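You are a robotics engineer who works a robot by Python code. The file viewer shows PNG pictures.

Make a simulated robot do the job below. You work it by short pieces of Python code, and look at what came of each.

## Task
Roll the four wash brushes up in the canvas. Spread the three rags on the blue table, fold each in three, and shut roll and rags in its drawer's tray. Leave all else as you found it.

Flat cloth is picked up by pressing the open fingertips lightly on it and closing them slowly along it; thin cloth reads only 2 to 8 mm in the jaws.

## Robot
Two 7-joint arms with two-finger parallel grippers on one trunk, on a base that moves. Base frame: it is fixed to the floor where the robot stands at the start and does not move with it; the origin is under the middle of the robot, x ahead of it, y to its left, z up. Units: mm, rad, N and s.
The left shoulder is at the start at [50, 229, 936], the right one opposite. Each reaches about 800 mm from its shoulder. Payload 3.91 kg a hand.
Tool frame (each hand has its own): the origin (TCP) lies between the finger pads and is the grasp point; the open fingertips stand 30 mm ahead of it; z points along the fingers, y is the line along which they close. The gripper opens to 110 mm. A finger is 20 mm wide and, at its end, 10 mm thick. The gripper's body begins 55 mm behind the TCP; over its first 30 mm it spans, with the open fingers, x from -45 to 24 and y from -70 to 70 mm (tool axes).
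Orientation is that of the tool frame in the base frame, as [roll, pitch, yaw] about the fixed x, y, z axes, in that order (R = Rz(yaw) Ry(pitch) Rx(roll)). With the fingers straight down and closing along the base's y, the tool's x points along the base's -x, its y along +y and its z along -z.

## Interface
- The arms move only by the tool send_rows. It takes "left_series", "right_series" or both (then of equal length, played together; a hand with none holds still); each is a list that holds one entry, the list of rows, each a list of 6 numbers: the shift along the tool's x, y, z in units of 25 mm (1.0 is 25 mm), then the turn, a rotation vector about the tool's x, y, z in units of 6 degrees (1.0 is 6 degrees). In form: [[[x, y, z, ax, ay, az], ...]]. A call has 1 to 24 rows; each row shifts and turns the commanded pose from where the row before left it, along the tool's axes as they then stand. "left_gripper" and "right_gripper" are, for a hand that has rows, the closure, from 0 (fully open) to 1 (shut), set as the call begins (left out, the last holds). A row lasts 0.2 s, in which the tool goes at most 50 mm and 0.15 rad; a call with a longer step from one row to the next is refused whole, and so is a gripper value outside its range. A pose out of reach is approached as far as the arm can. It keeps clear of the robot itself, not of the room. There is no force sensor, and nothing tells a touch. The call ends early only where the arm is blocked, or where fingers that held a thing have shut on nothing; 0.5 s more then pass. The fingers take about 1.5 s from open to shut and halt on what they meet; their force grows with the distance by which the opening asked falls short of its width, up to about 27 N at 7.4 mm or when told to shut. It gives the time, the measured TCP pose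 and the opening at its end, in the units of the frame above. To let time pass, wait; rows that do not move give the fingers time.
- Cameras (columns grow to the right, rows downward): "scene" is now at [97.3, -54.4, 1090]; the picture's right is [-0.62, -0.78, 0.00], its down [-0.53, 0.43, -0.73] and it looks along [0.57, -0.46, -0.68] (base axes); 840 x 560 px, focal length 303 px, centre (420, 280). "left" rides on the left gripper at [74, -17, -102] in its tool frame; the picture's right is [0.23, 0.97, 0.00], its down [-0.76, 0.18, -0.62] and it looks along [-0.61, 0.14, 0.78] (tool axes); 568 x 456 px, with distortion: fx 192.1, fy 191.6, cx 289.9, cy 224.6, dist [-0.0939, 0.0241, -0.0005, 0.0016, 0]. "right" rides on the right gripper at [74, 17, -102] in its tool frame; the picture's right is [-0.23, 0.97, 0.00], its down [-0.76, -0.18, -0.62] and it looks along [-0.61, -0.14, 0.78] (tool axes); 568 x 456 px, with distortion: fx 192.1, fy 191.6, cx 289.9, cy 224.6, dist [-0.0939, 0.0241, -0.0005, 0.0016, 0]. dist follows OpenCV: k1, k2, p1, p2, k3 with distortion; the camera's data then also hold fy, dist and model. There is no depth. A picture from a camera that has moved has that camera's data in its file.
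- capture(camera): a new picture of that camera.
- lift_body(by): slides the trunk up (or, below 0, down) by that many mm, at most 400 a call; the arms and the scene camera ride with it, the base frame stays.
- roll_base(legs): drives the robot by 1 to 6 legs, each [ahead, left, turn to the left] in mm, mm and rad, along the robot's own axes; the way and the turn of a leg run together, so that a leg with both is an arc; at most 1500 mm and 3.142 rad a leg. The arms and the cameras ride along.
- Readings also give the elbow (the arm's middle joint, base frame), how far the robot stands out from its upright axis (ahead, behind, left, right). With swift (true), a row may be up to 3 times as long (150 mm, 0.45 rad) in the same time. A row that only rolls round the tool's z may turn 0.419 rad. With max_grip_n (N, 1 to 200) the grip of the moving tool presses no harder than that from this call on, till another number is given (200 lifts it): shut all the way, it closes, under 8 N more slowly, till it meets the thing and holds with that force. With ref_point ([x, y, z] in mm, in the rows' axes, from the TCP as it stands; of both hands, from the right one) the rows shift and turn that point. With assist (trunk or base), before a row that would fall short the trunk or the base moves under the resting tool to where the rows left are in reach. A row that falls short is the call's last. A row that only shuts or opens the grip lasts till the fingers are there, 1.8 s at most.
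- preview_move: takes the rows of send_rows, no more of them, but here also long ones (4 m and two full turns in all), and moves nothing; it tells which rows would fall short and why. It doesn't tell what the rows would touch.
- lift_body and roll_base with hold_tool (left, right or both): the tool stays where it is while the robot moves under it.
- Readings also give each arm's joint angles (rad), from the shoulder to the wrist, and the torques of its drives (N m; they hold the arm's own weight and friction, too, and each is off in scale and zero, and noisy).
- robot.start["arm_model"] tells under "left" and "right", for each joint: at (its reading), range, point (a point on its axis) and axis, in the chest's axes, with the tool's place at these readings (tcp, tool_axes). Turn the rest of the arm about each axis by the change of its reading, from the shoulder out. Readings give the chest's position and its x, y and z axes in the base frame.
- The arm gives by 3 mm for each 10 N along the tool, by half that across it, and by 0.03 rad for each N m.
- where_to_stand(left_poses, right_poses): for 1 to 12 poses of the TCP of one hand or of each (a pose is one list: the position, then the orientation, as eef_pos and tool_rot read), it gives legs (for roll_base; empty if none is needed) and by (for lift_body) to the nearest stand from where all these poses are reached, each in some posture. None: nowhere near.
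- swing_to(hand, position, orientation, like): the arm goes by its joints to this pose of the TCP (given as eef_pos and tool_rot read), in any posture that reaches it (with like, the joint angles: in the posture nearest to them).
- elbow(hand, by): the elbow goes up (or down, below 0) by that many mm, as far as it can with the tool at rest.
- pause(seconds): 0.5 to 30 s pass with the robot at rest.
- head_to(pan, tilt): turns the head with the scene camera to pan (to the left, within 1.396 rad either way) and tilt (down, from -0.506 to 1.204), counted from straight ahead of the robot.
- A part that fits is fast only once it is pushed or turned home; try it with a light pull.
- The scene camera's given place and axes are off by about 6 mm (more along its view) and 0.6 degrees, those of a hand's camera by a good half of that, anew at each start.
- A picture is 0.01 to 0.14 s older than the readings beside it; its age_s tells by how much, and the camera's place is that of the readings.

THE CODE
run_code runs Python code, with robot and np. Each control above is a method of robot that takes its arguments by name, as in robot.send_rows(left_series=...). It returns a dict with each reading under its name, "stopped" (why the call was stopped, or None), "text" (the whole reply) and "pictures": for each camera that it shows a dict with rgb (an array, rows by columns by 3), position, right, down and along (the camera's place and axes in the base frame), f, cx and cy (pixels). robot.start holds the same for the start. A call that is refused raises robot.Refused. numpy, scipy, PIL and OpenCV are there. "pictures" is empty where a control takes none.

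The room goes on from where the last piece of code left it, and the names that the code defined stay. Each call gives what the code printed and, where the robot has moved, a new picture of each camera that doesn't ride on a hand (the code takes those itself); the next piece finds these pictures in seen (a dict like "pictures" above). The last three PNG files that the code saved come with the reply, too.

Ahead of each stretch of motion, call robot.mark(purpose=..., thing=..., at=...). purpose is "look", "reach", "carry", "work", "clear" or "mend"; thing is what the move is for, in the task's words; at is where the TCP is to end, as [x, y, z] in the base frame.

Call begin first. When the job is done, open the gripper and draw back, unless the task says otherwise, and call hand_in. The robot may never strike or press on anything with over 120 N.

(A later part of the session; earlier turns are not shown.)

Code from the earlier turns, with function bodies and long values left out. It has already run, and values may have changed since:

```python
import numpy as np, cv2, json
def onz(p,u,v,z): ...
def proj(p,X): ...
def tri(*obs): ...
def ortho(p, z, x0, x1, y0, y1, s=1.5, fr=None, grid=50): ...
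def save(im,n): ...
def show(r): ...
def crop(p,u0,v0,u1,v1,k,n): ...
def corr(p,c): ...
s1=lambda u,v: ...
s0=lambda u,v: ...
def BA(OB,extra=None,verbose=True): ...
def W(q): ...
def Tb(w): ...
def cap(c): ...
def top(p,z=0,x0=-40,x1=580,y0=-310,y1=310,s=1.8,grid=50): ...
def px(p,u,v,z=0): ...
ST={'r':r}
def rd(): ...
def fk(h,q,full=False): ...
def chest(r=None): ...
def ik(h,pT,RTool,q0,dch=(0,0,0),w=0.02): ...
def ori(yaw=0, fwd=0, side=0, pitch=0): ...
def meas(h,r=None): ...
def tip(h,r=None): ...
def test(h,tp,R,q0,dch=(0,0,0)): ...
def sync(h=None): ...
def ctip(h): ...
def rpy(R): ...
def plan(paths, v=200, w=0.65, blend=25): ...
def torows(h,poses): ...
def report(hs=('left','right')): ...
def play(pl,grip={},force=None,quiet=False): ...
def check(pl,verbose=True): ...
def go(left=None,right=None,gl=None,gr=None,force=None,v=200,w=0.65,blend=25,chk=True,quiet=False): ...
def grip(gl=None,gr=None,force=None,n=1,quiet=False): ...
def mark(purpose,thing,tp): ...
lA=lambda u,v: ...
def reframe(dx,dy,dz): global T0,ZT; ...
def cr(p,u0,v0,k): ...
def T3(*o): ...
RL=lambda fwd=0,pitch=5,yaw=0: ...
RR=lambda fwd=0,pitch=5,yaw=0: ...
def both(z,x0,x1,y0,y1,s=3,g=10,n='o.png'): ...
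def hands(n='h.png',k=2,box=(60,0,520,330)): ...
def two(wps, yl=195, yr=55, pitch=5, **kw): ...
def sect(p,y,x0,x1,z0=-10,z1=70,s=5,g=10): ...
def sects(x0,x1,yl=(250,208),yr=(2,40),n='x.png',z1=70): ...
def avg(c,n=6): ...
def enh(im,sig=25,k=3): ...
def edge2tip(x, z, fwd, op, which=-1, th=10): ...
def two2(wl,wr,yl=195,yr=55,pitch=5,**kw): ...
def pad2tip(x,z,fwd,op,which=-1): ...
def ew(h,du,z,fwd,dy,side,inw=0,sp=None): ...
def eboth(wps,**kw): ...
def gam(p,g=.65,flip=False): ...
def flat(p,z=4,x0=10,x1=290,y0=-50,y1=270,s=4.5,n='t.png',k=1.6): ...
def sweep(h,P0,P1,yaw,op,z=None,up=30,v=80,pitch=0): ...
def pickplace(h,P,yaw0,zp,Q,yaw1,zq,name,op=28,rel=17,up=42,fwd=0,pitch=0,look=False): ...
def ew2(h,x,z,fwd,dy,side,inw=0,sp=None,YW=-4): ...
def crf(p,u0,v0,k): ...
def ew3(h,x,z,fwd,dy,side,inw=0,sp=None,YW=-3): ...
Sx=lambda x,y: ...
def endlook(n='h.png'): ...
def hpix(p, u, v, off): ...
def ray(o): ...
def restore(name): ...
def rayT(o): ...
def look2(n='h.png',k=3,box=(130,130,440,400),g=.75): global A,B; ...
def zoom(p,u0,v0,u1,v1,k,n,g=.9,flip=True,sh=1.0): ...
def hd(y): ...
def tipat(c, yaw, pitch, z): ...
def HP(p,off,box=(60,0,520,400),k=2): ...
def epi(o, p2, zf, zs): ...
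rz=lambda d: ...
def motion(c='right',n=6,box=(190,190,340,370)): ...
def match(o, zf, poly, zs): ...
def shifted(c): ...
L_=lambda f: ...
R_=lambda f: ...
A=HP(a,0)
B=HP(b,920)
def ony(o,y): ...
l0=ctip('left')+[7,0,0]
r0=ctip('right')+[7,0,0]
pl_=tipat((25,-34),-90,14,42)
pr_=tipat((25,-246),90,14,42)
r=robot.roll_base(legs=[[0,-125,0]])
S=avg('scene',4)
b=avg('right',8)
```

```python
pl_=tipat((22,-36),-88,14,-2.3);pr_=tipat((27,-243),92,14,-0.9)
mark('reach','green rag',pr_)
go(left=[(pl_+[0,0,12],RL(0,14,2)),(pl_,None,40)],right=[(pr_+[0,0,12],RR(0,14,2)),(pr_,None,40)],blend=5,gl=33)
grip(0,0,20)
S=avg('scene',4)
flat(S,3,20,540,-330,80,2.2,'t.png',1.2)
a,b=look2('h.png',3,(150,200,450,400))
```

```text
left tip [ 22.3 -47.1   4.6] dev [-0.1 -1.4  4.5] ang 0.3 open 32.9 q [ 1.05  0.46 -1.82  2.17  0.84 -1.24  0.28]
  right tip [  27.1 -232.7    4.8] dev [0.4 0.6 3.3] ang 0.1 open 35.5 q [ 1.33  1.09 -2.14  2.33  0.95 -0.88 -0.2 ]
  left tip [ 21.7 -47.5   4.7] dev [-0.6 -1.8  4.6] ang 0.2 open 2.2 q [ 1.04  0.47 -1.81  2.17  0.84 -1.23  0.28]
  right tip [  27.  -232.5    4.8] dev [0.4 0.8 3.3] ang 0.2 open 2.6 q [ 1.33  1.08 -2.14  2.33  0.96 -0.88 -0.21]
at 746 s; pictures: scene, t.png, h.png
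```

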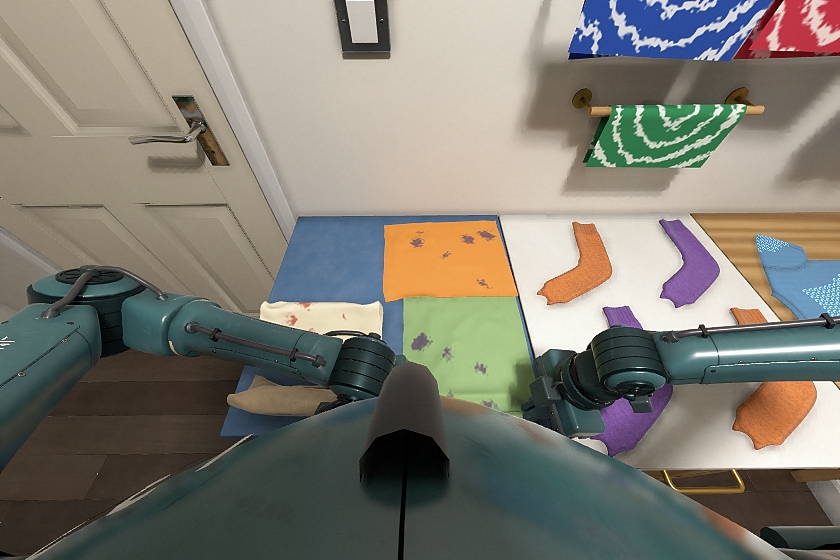

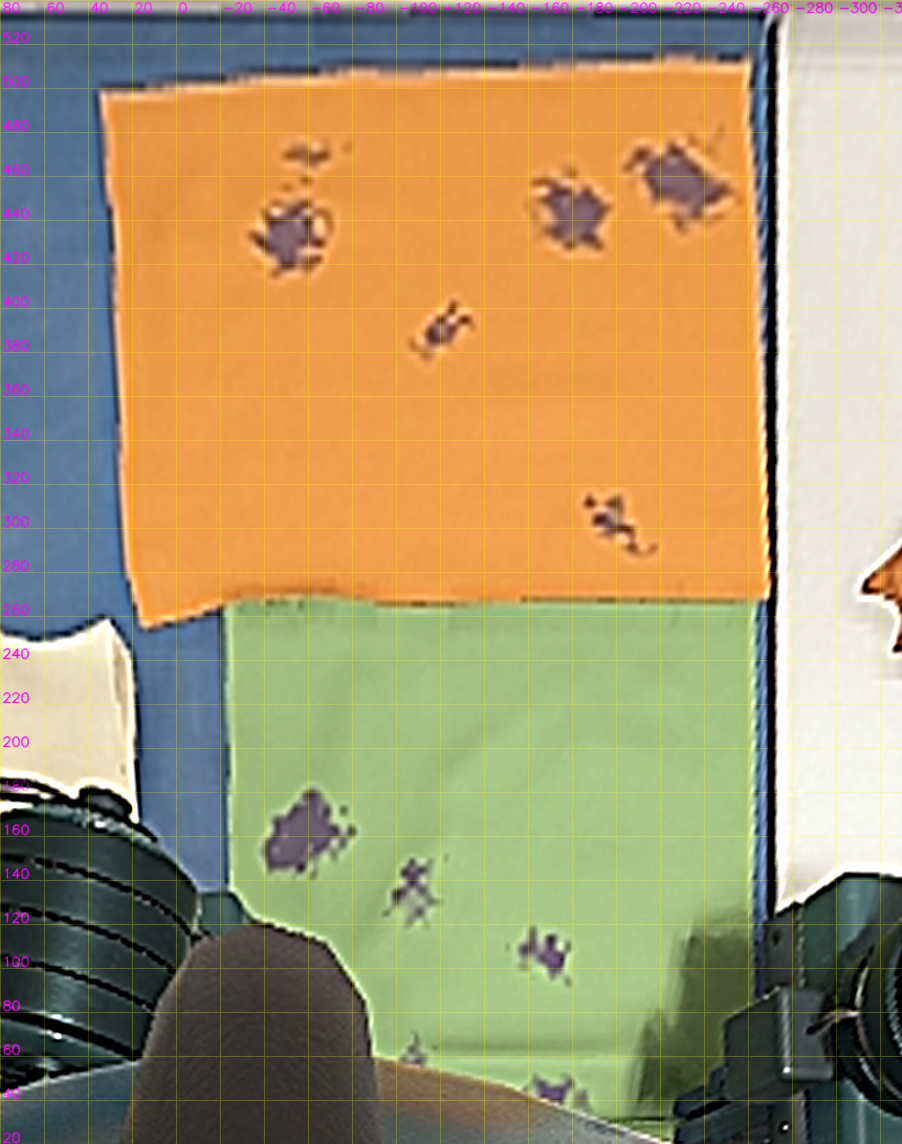

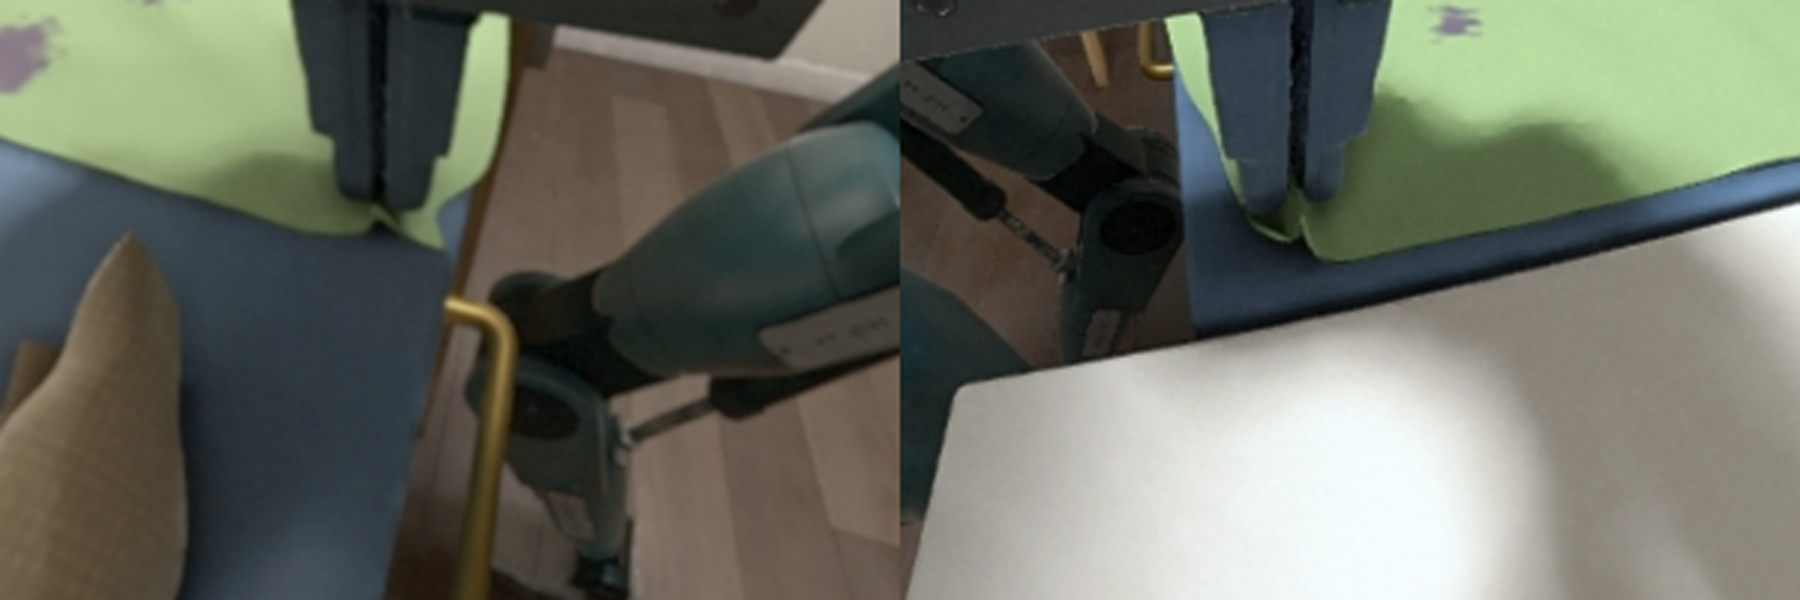

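```python
l0=ctip('left');r0=ctip('right')
l1=np.array([16,l0[1]+3,72]);r1=np.array([18,r0[1]+2,73])
mark('work','green rag',r1)
go(left=[(l0+[-5,1,35],None,90),(l1,RL(-8,14,0),90)],right=[(r0+[-6,1,35],None,90),(r1,RR(-8,14,0),90)])
S=avg('scene',4)
flat(S,3,20,540,-330,80,2.2,'t.png',1.2)
a,b=look2('h.png',2,(60,100,520,440))
```

```text
left tip [ 15.  -42.9  71.9] dev [-1.  -0.2 -0.1] ang 0.3 open 2.2 q [ 1.16  0.5  -1.67  2.24  1.19 -1.31  0.2 ]
  right tip [  18.1 -231.8   72.5] dev [ 0.1 -0.5 -0.5] ang 0.1 open 2.6 q [ 1.5   1.15 -2.05  2.42  1.35 -1.04 -0.3 ]
at 748 s; pictures: scene, t.png, h.png
```

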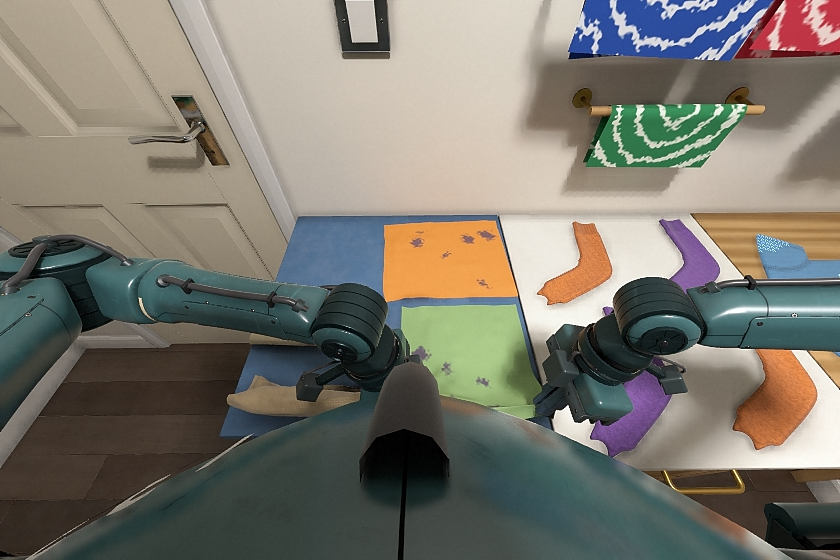

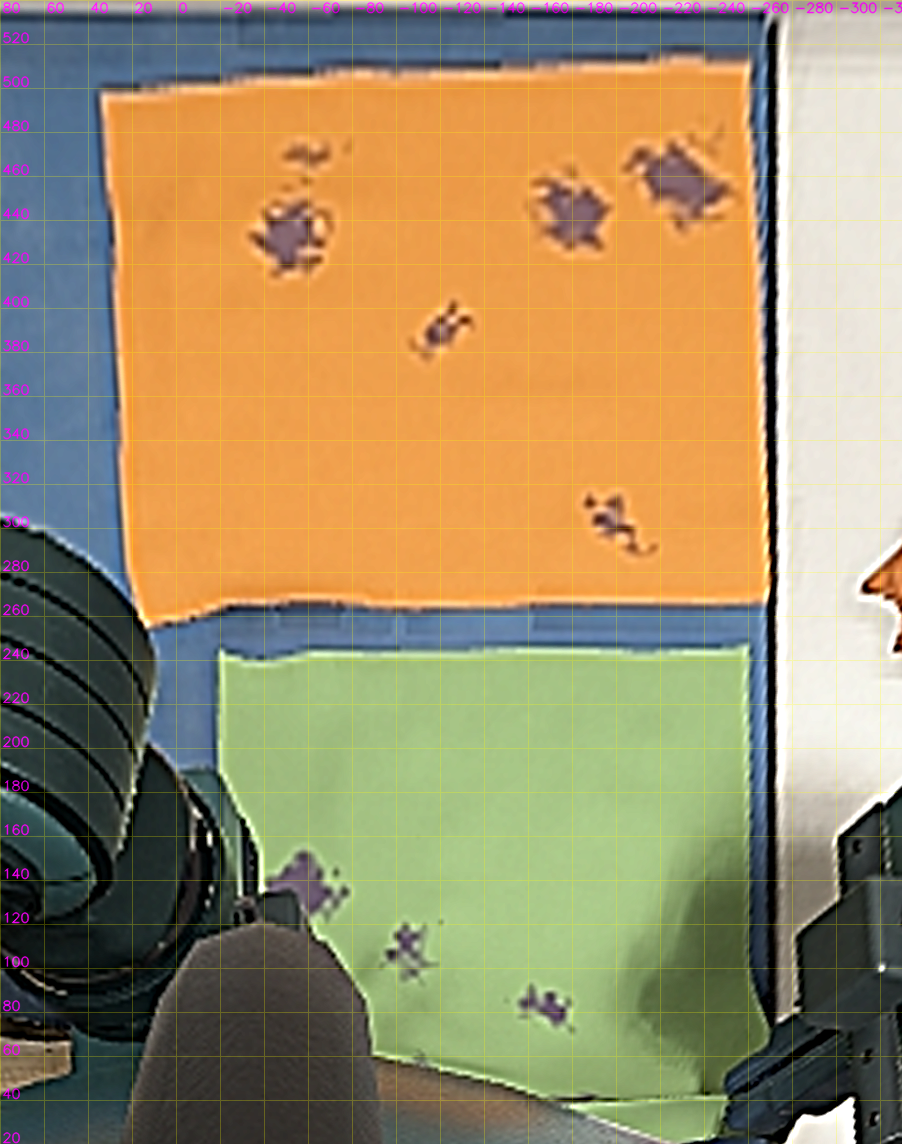

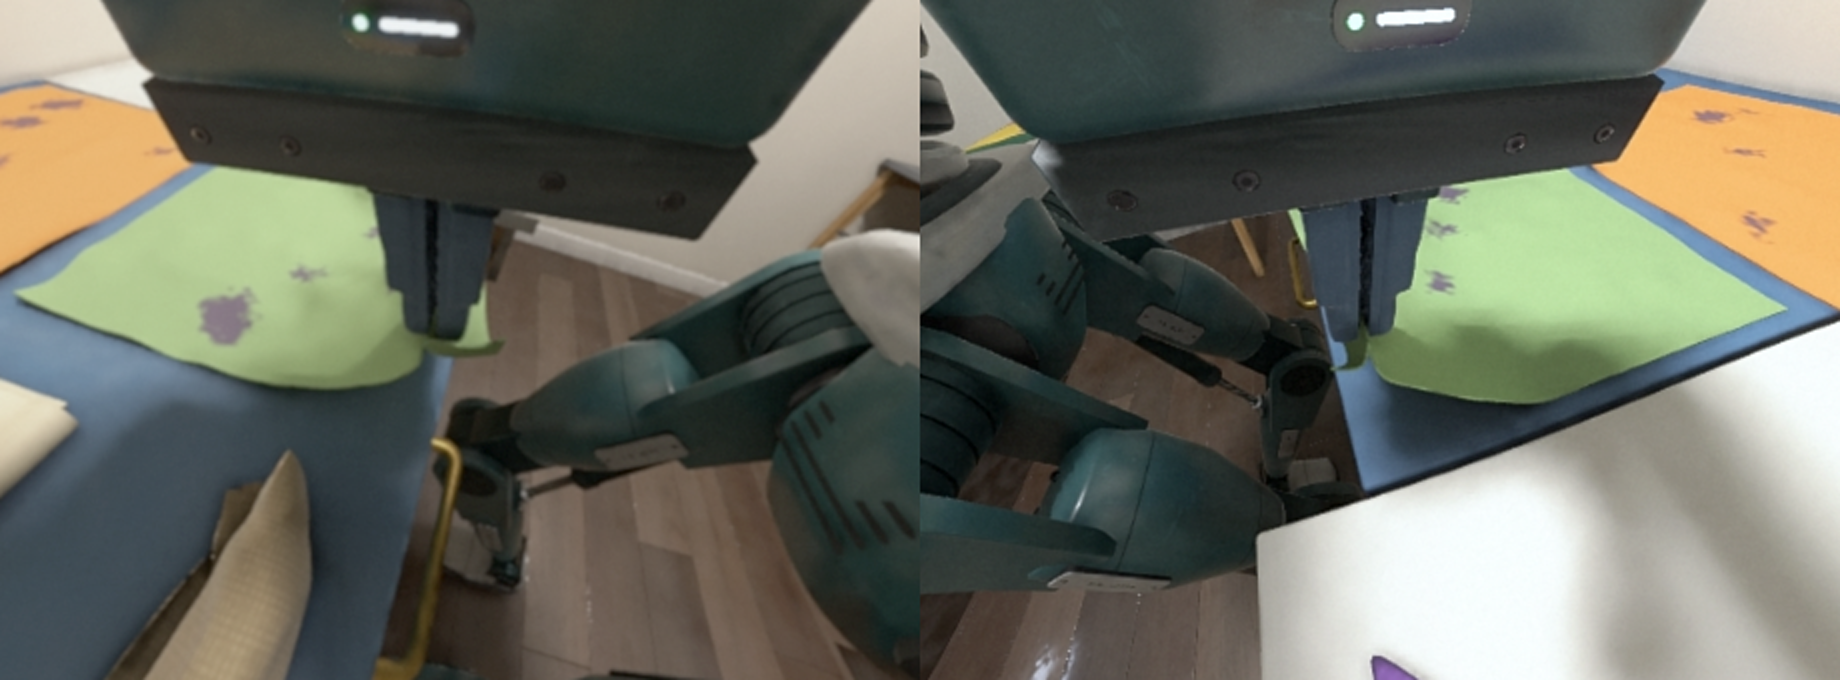

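```python
yl=ctip('left')[1]+1;yr=ctip('right')[1]-1
path=[((58,62),-18),((88,38),-30),((103,17),-35)]
mark('work','green rag',(103,yr,18))
go(left=[((x,yl,z),RL(f,14,0),80) for (x,z),f in path],right=[((x+2,yr,z+1),RR(f,14,0),80) for (x,z),f in path],quiet=True)
a,b=look2('h0.png',3,(150,200,450,400))
l0=ctip('left');r0=ctip('right')
mark('clear','green rag',r0+[20,0,30])
go(left=[(l0+[1,0,4],None,10)],right=[(r0+[1,0,4],None,10)],gl=27,gr=27,quiet=True)
pl_=tipat((61,-32),-90,8,18);pr_=tipat((62,-247),90,8,19)
mark('reach','green rag',pr_)
go(left=[(l0+[20,0,28],RL(-25,12),80),(pl_+[10,0,24],RL(0,8)),(pl_,RL(4,8),80)],right=[(r0+[20,0,28],RR(-25,12),80),(pr_+[10,0,24],RR(0,8)),(pr_,RR(4,8),80)],blend=15)
S=avg('scene',4)
flat(S,3,20,340,-330,80,2.5,'t.png',1.2)
a,b=look2('h.png',3,(150,200,450,400))
```

```text
left tip [ 59.6 -42.9  19.6] dev [-1.4 -1.   0.2] ang 0.2 open 27.4 q [ 1.17  0.4  -1.83  2.11  0.93 -1.31  0.25]
  right tip [  61.9 -237.8   19.7] dev [-0.1 -0.7 -0.7] ang 0.2 open 26.6 q [ 1.45  1.   -2.17  2.32  0.94 -0.98 -0.07]
at 753 s; pictures: scene, h0.png, t.png, h.png
```

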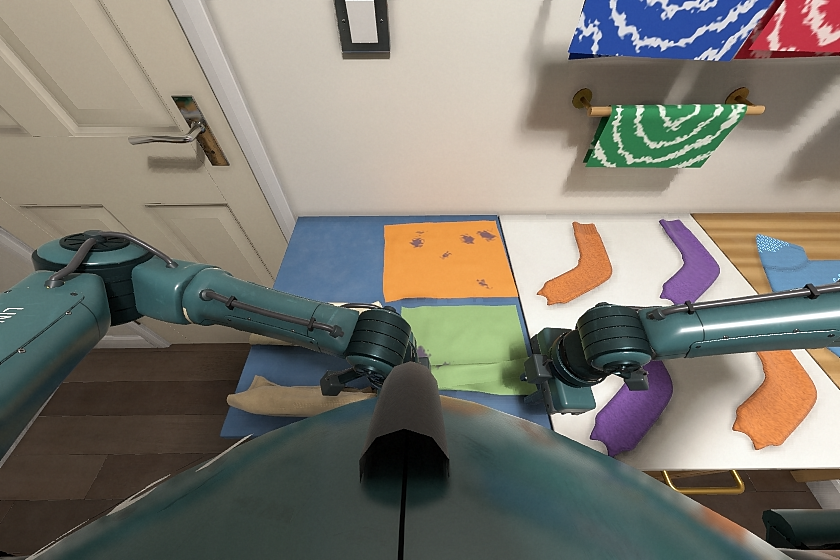

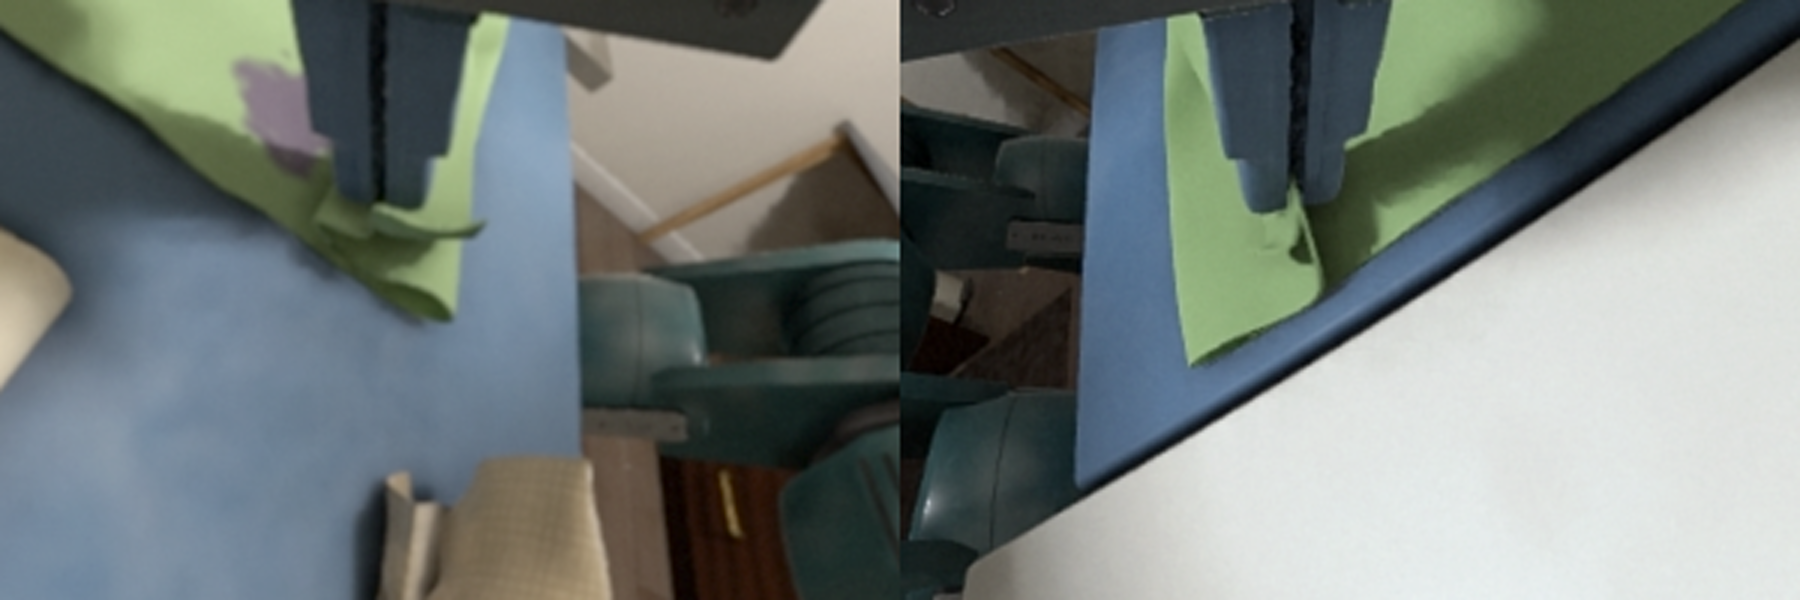

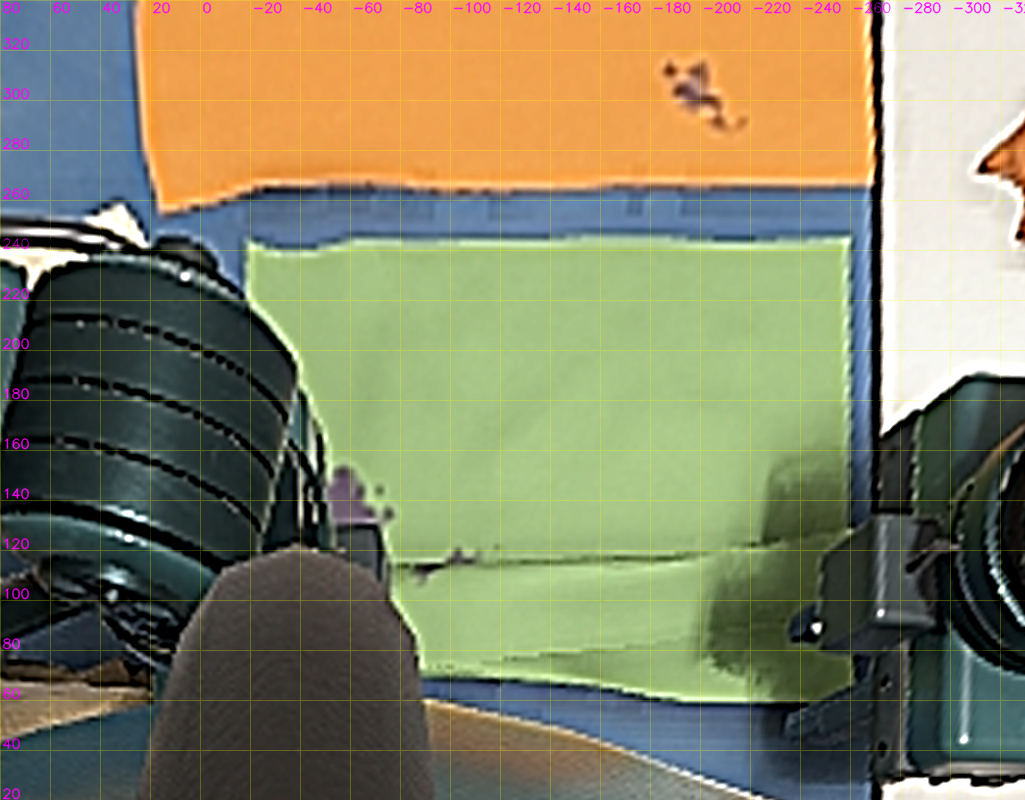

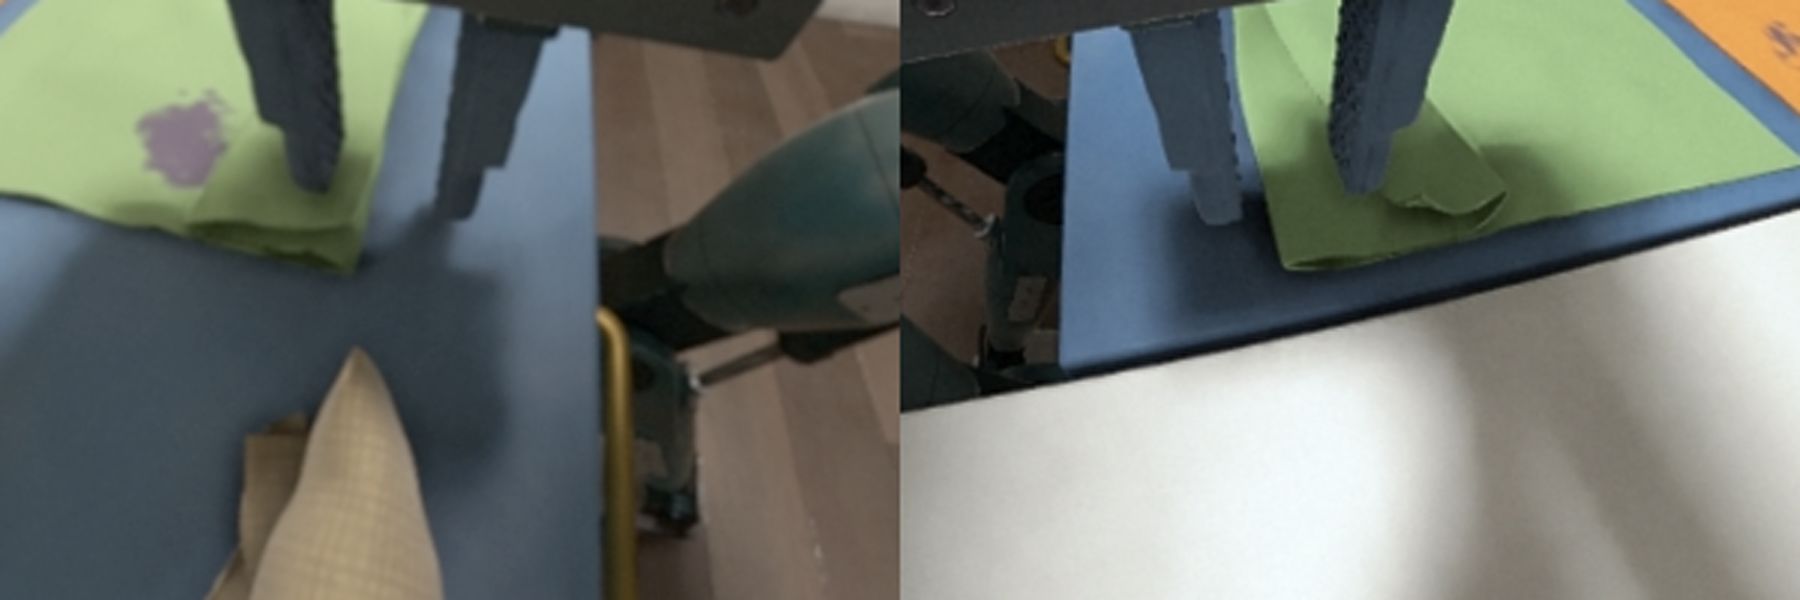

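```python
a=avg('left',12);b=avg('right',12)
ZA=zoom(a,190,235,290,305,13,'za.png',.55,True,1.0)
ZB=zoom(b,260,235,370,305,12,'zb.png',.65,True,1.0)
```

```text
at 753 s; pictures: za.png, zb.png
```

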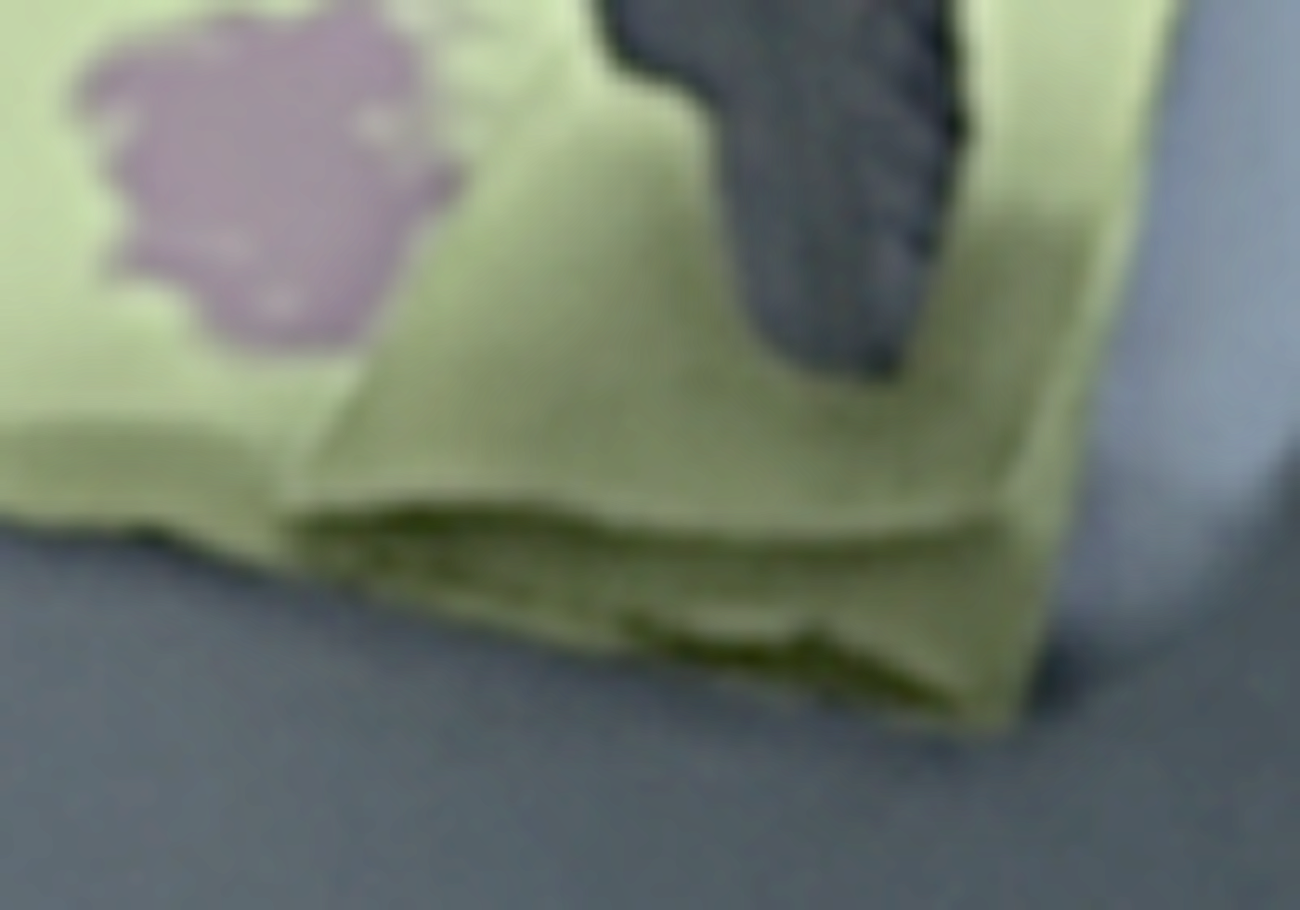

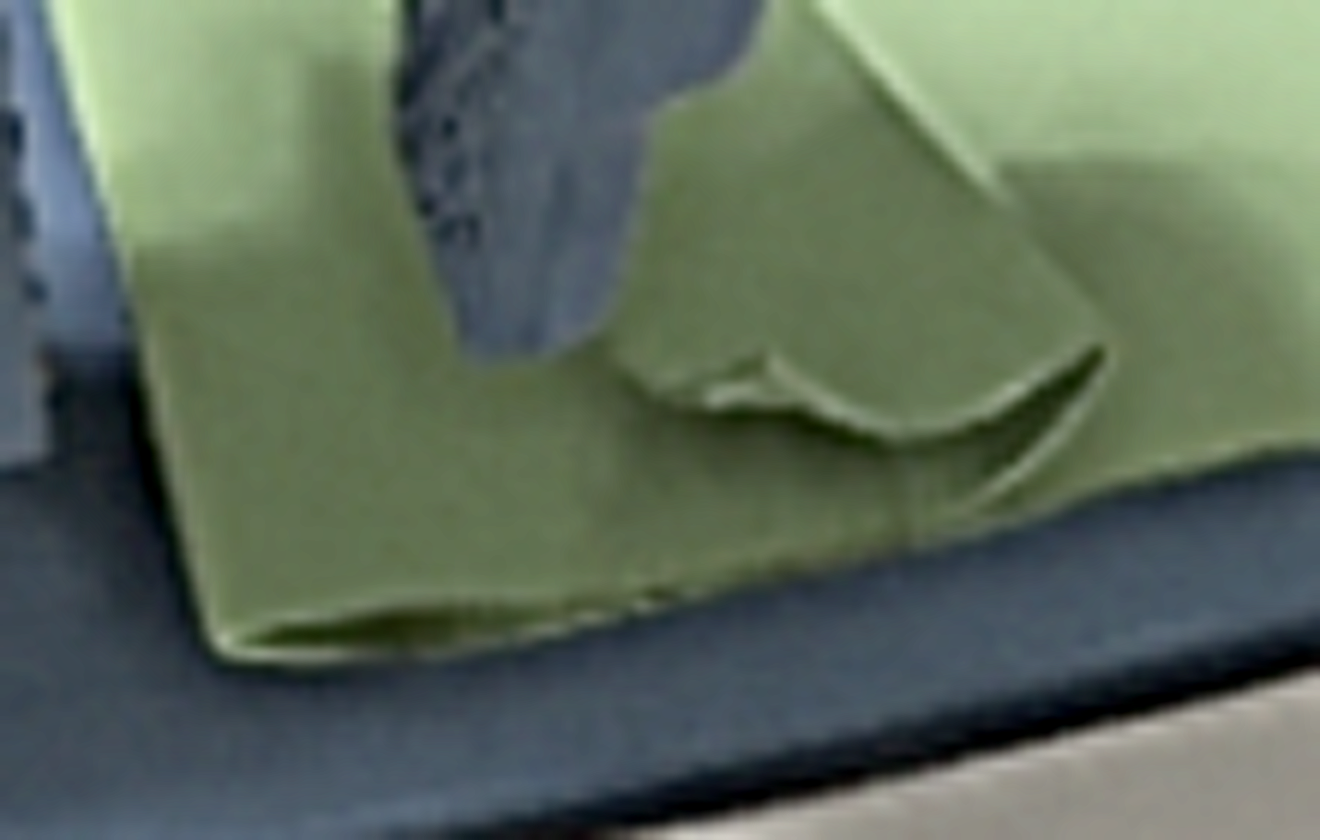

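```python
print('L nose',px(*ZA(1010,725),3).round(1),px(*ZA(1140,200),5).round(1),'crease',px(*ZA(285,525),7).round(1),'lipcorner',px(*ZA(1005,505),12).round(1))
print('R nose',px(*ZB(215,650),3).round(1),px(*ZB(125,250),4).round(1),'crease',px(*ZB(1105,345),12).round(1),'lipcorner',px(*ZB(615,350),8).round(1))
a2,b2=look2('h.png',2,(20,100,480,440))
print([px(*A(u,v),2).round(1) for u,v in [(22,294)]])
ZS=zoom(S,390,290,560,420,7,'zs.png',1.1,False,1.0)
```

```text
L nose [ 64.6 -20.1   3. ] [ 65.9 -62.2   5. ] crease [114.  -22.1   7. ] lipcorner [ 66.9 -30.   12. ]
R nose [  59.1 -254.7    3. ] [  60.  -220.7    4. ] crease [ 124.9 -250.    12. ] lipcorner [  91.8 -240.1    8. ]
[array([345. , -13.6,   2. ])]
at 753 s; pictures: h.png, zs.png
```

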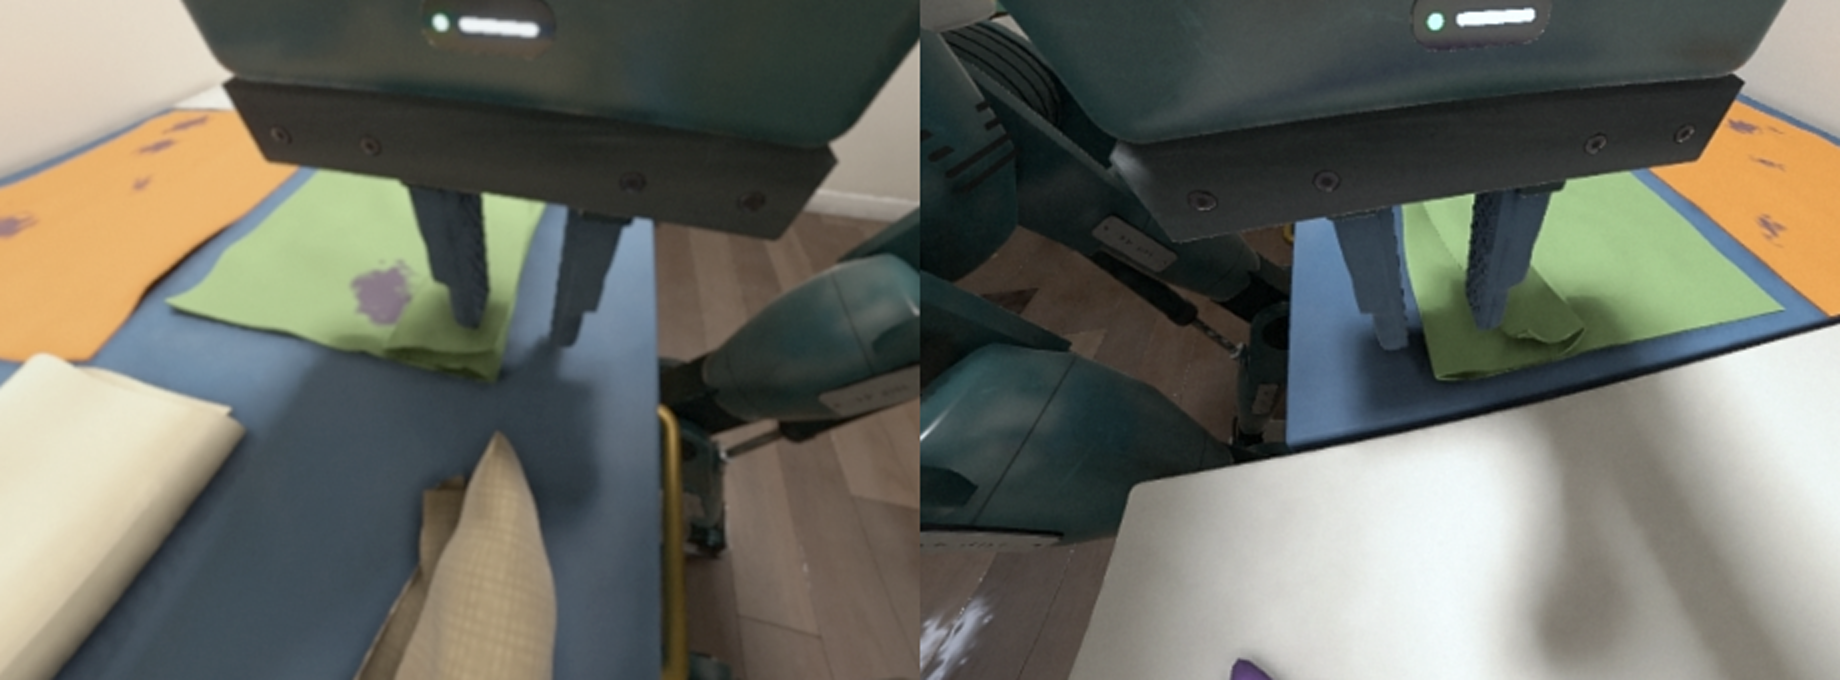

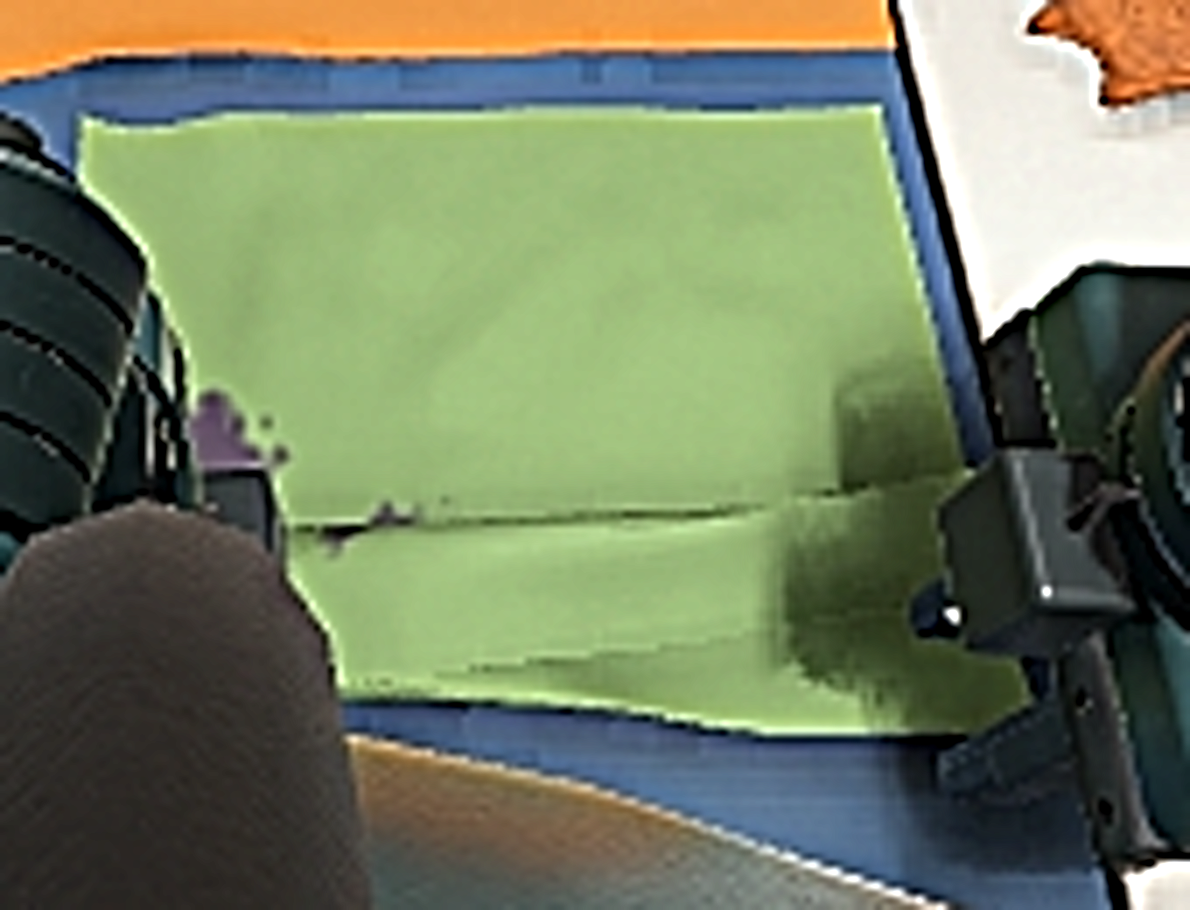

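```python
pl_=tipat((152,-33),-90,12,-1.4);pr_=tipat((154.5,-246),90,12,-0.9)
mark('mend','green rag',pr_)
l0=ctip('left');r0=ctip('right')
go(left=[(l0+[8,0,18],None),(pl_+[-4,0,34],RL(0,12)),(pl_+[0,0,14],None,80)],right=[(r0+[8,0,18],None),(pr_+[-4,0,36],RR(0,12)),(pr_+[0,0,14],None,80)],gl=31,gr=31,blend=15)
a,b=look2('h.png',3,(150,200,450,400))
```

```text
left tip [151.3 -43.1  14.7] dev [-0.7 -0.4  0. ] ang 0.4 open 31.1 q [ 1.2   0.43 -1.72  1.8   1.19 -1.16 -0.14]
  right tip [ 154.8 -236.    14.3] dev [ 0.3  0.2 -0.9] ang 0.1 open 30.7 q [ 1.48  0.89 -2.07  1.96  1.38 -0.88 -0.48]
at 754 s; pictures: scene, h.png
```

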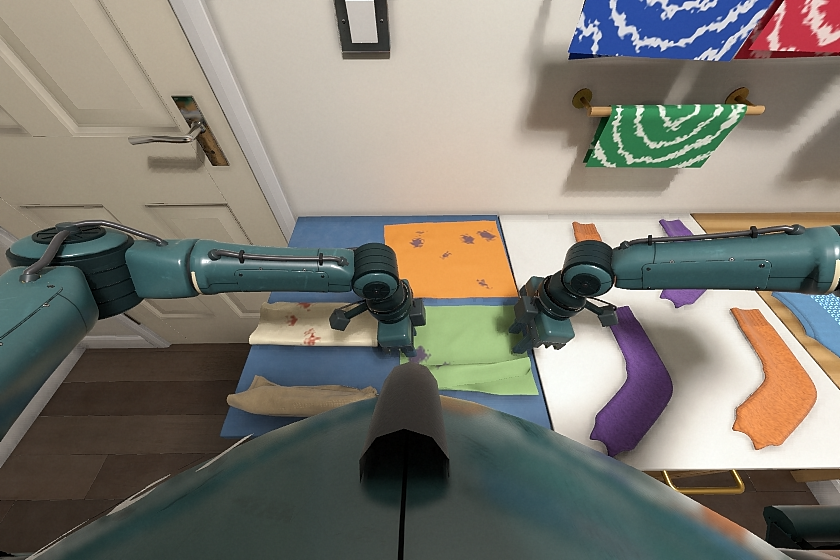

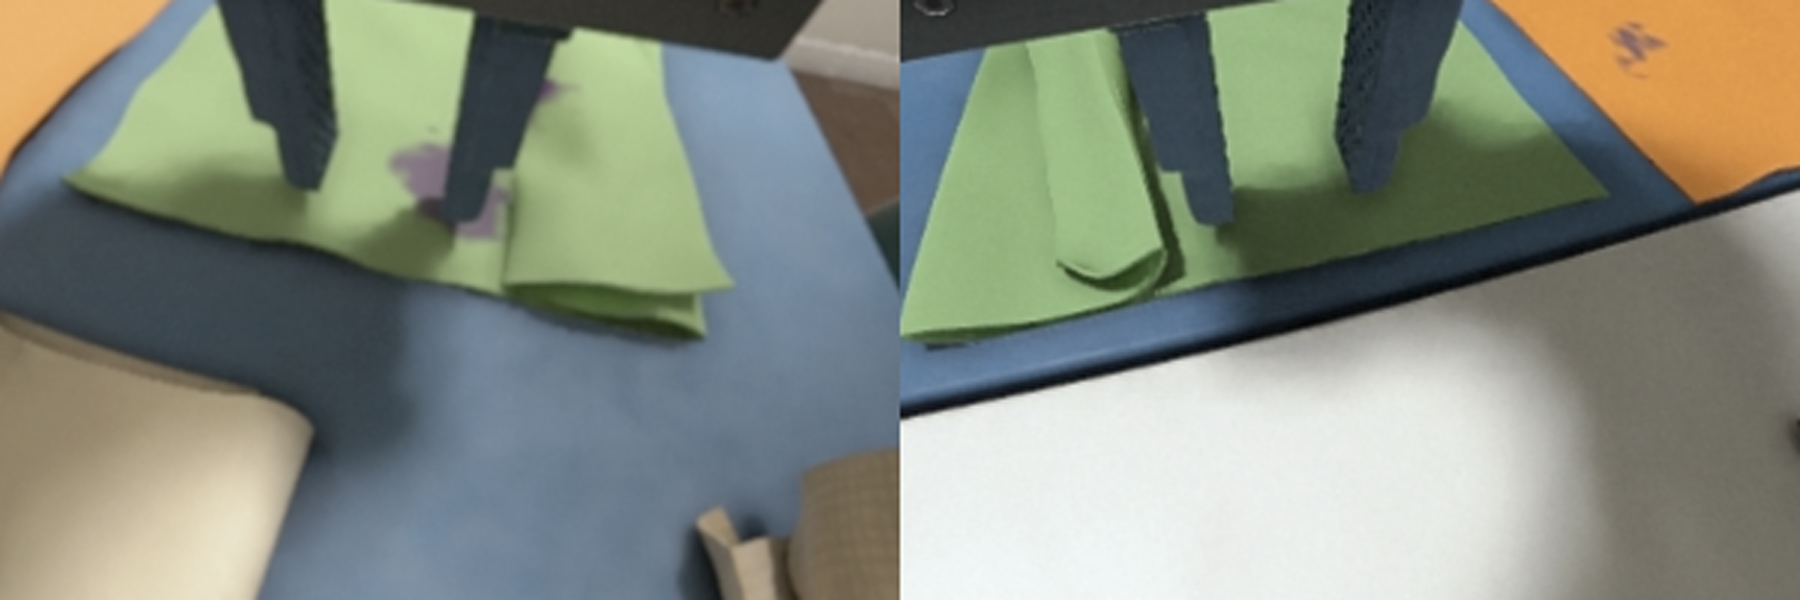

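```python
print(px(*A(63,180),4).round(1),px(*B(1610,195),2).round(1))
go(left=[(pl_,None,40)],right=[(pr_,None,40)])
grip(0,0,20)
a,b=look2('h.png',3,(150,200,450,400))
print(px(*A(63,180),4).round(1))
```

```text
[242.7 -24.3   4. ] [ 244.4 -258.     2. ]
  left tip [151.  -43.4   3.7] dev [-1.  -0.6  3. ] ang 0.5 open 31.1 q [ 1.19  0.42 -1.75  1.78  1.18 -1.13 -0.14]
  right tip [ 154.4 -236.6    3.9] dev [-0.1 -0.4  2.8] ang 0.3 open 30.3 q [ 1.47  0.88 -2.1   1.93  1.37 -0.85 -0.48]
  left tip [150.8 -43.8   3.9] dev [-1.2 -1.   3.3] ang 0.3 open 2.6 q [ 1.19  0.42 -1.74  1.78  1.18 -1.13 -0.14]
  right tip [ 155.5 -236.3    4.3] dev [ 1.  -0.1  3.1] ang 0.4 open 2.2 q [ 1.47  0.88 -2.1   1.93  1.37 -0.84 -0.48]
[233.5 -17.7   4. ]
at 757 s; pictures: scene, h.png
```

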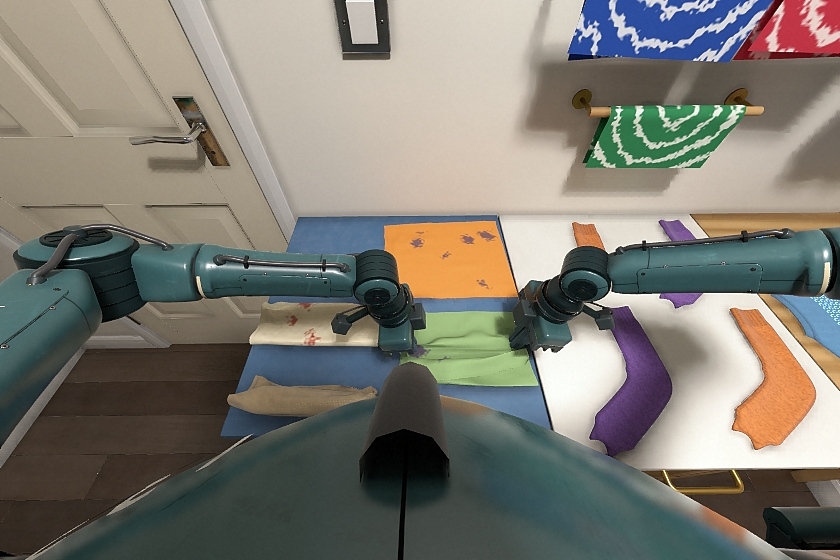

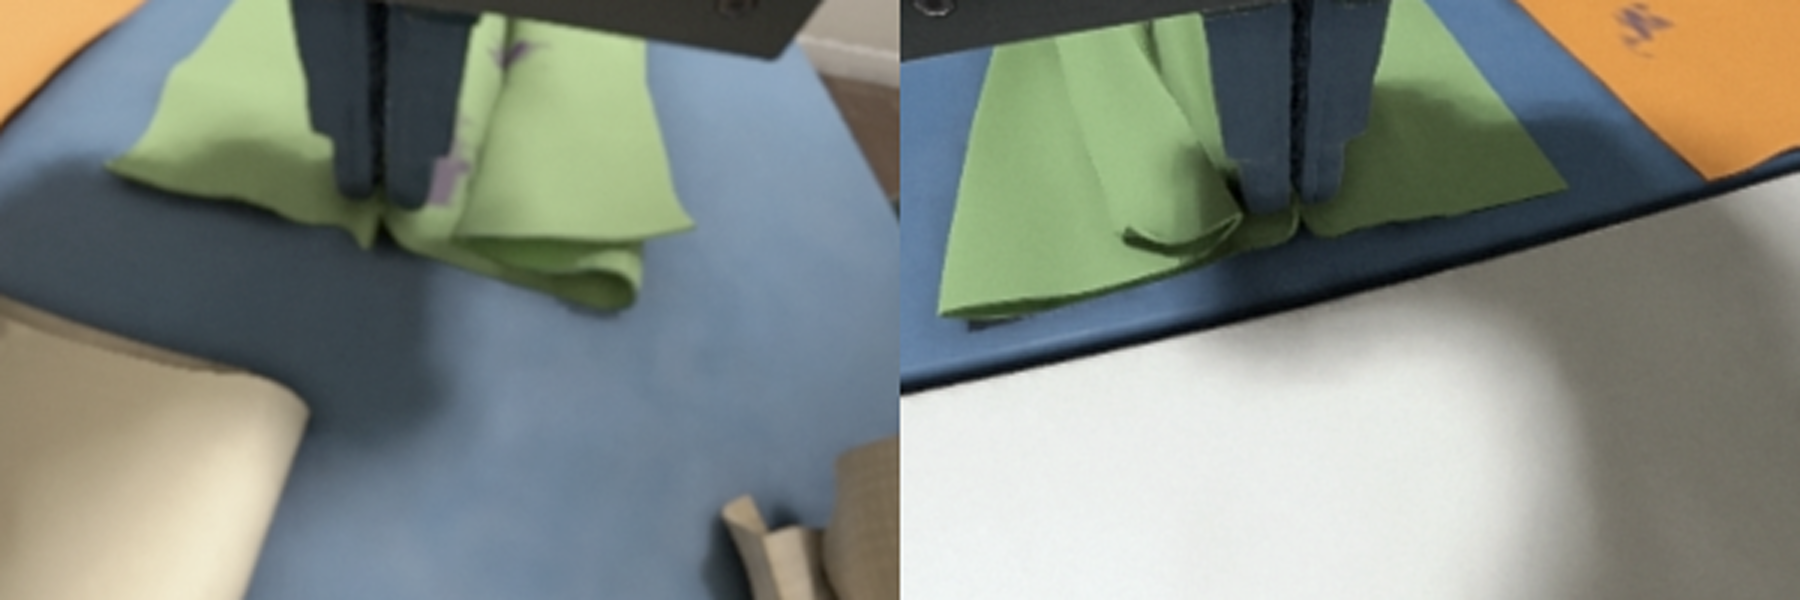

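```python
yl=ctip('left')[1];yr=ctip('right')[1]
mark('work','green rag',(168,yr,205))
go(left=[((150,yl+1,90),RL(0,12),120),((168,yl+1,203),RL(0,12),90)],right=[((152,yr-1,90),RR(0,12),120),((168,yr-1,203),RR(0,12),90)])
S=avg('scene',2)
ZS=zoom(S,370,240,610,420,5,'zs.png',1.0,False,1.0)
a,b=look2('h.png',2,(60,100,520,440))
```

```text
left tip [166.7 -42.2 203.1] dev [-1.3 -0.4  0.1] ang 0.4 open 2.6 q [ 1.52  0.46 -1.48  1.92  1.58 -1.45 -0.11]
  right tip [ 167.5 -238.4  202. ] dev [-0.5 -1.2 -1. ] ang 0.1 open 1.9 q [ 1.88  1.   -1.9   2.09  1.79 -1.25 -0.55]
at 763 s; pictures: scene, zs.png, h.png
```

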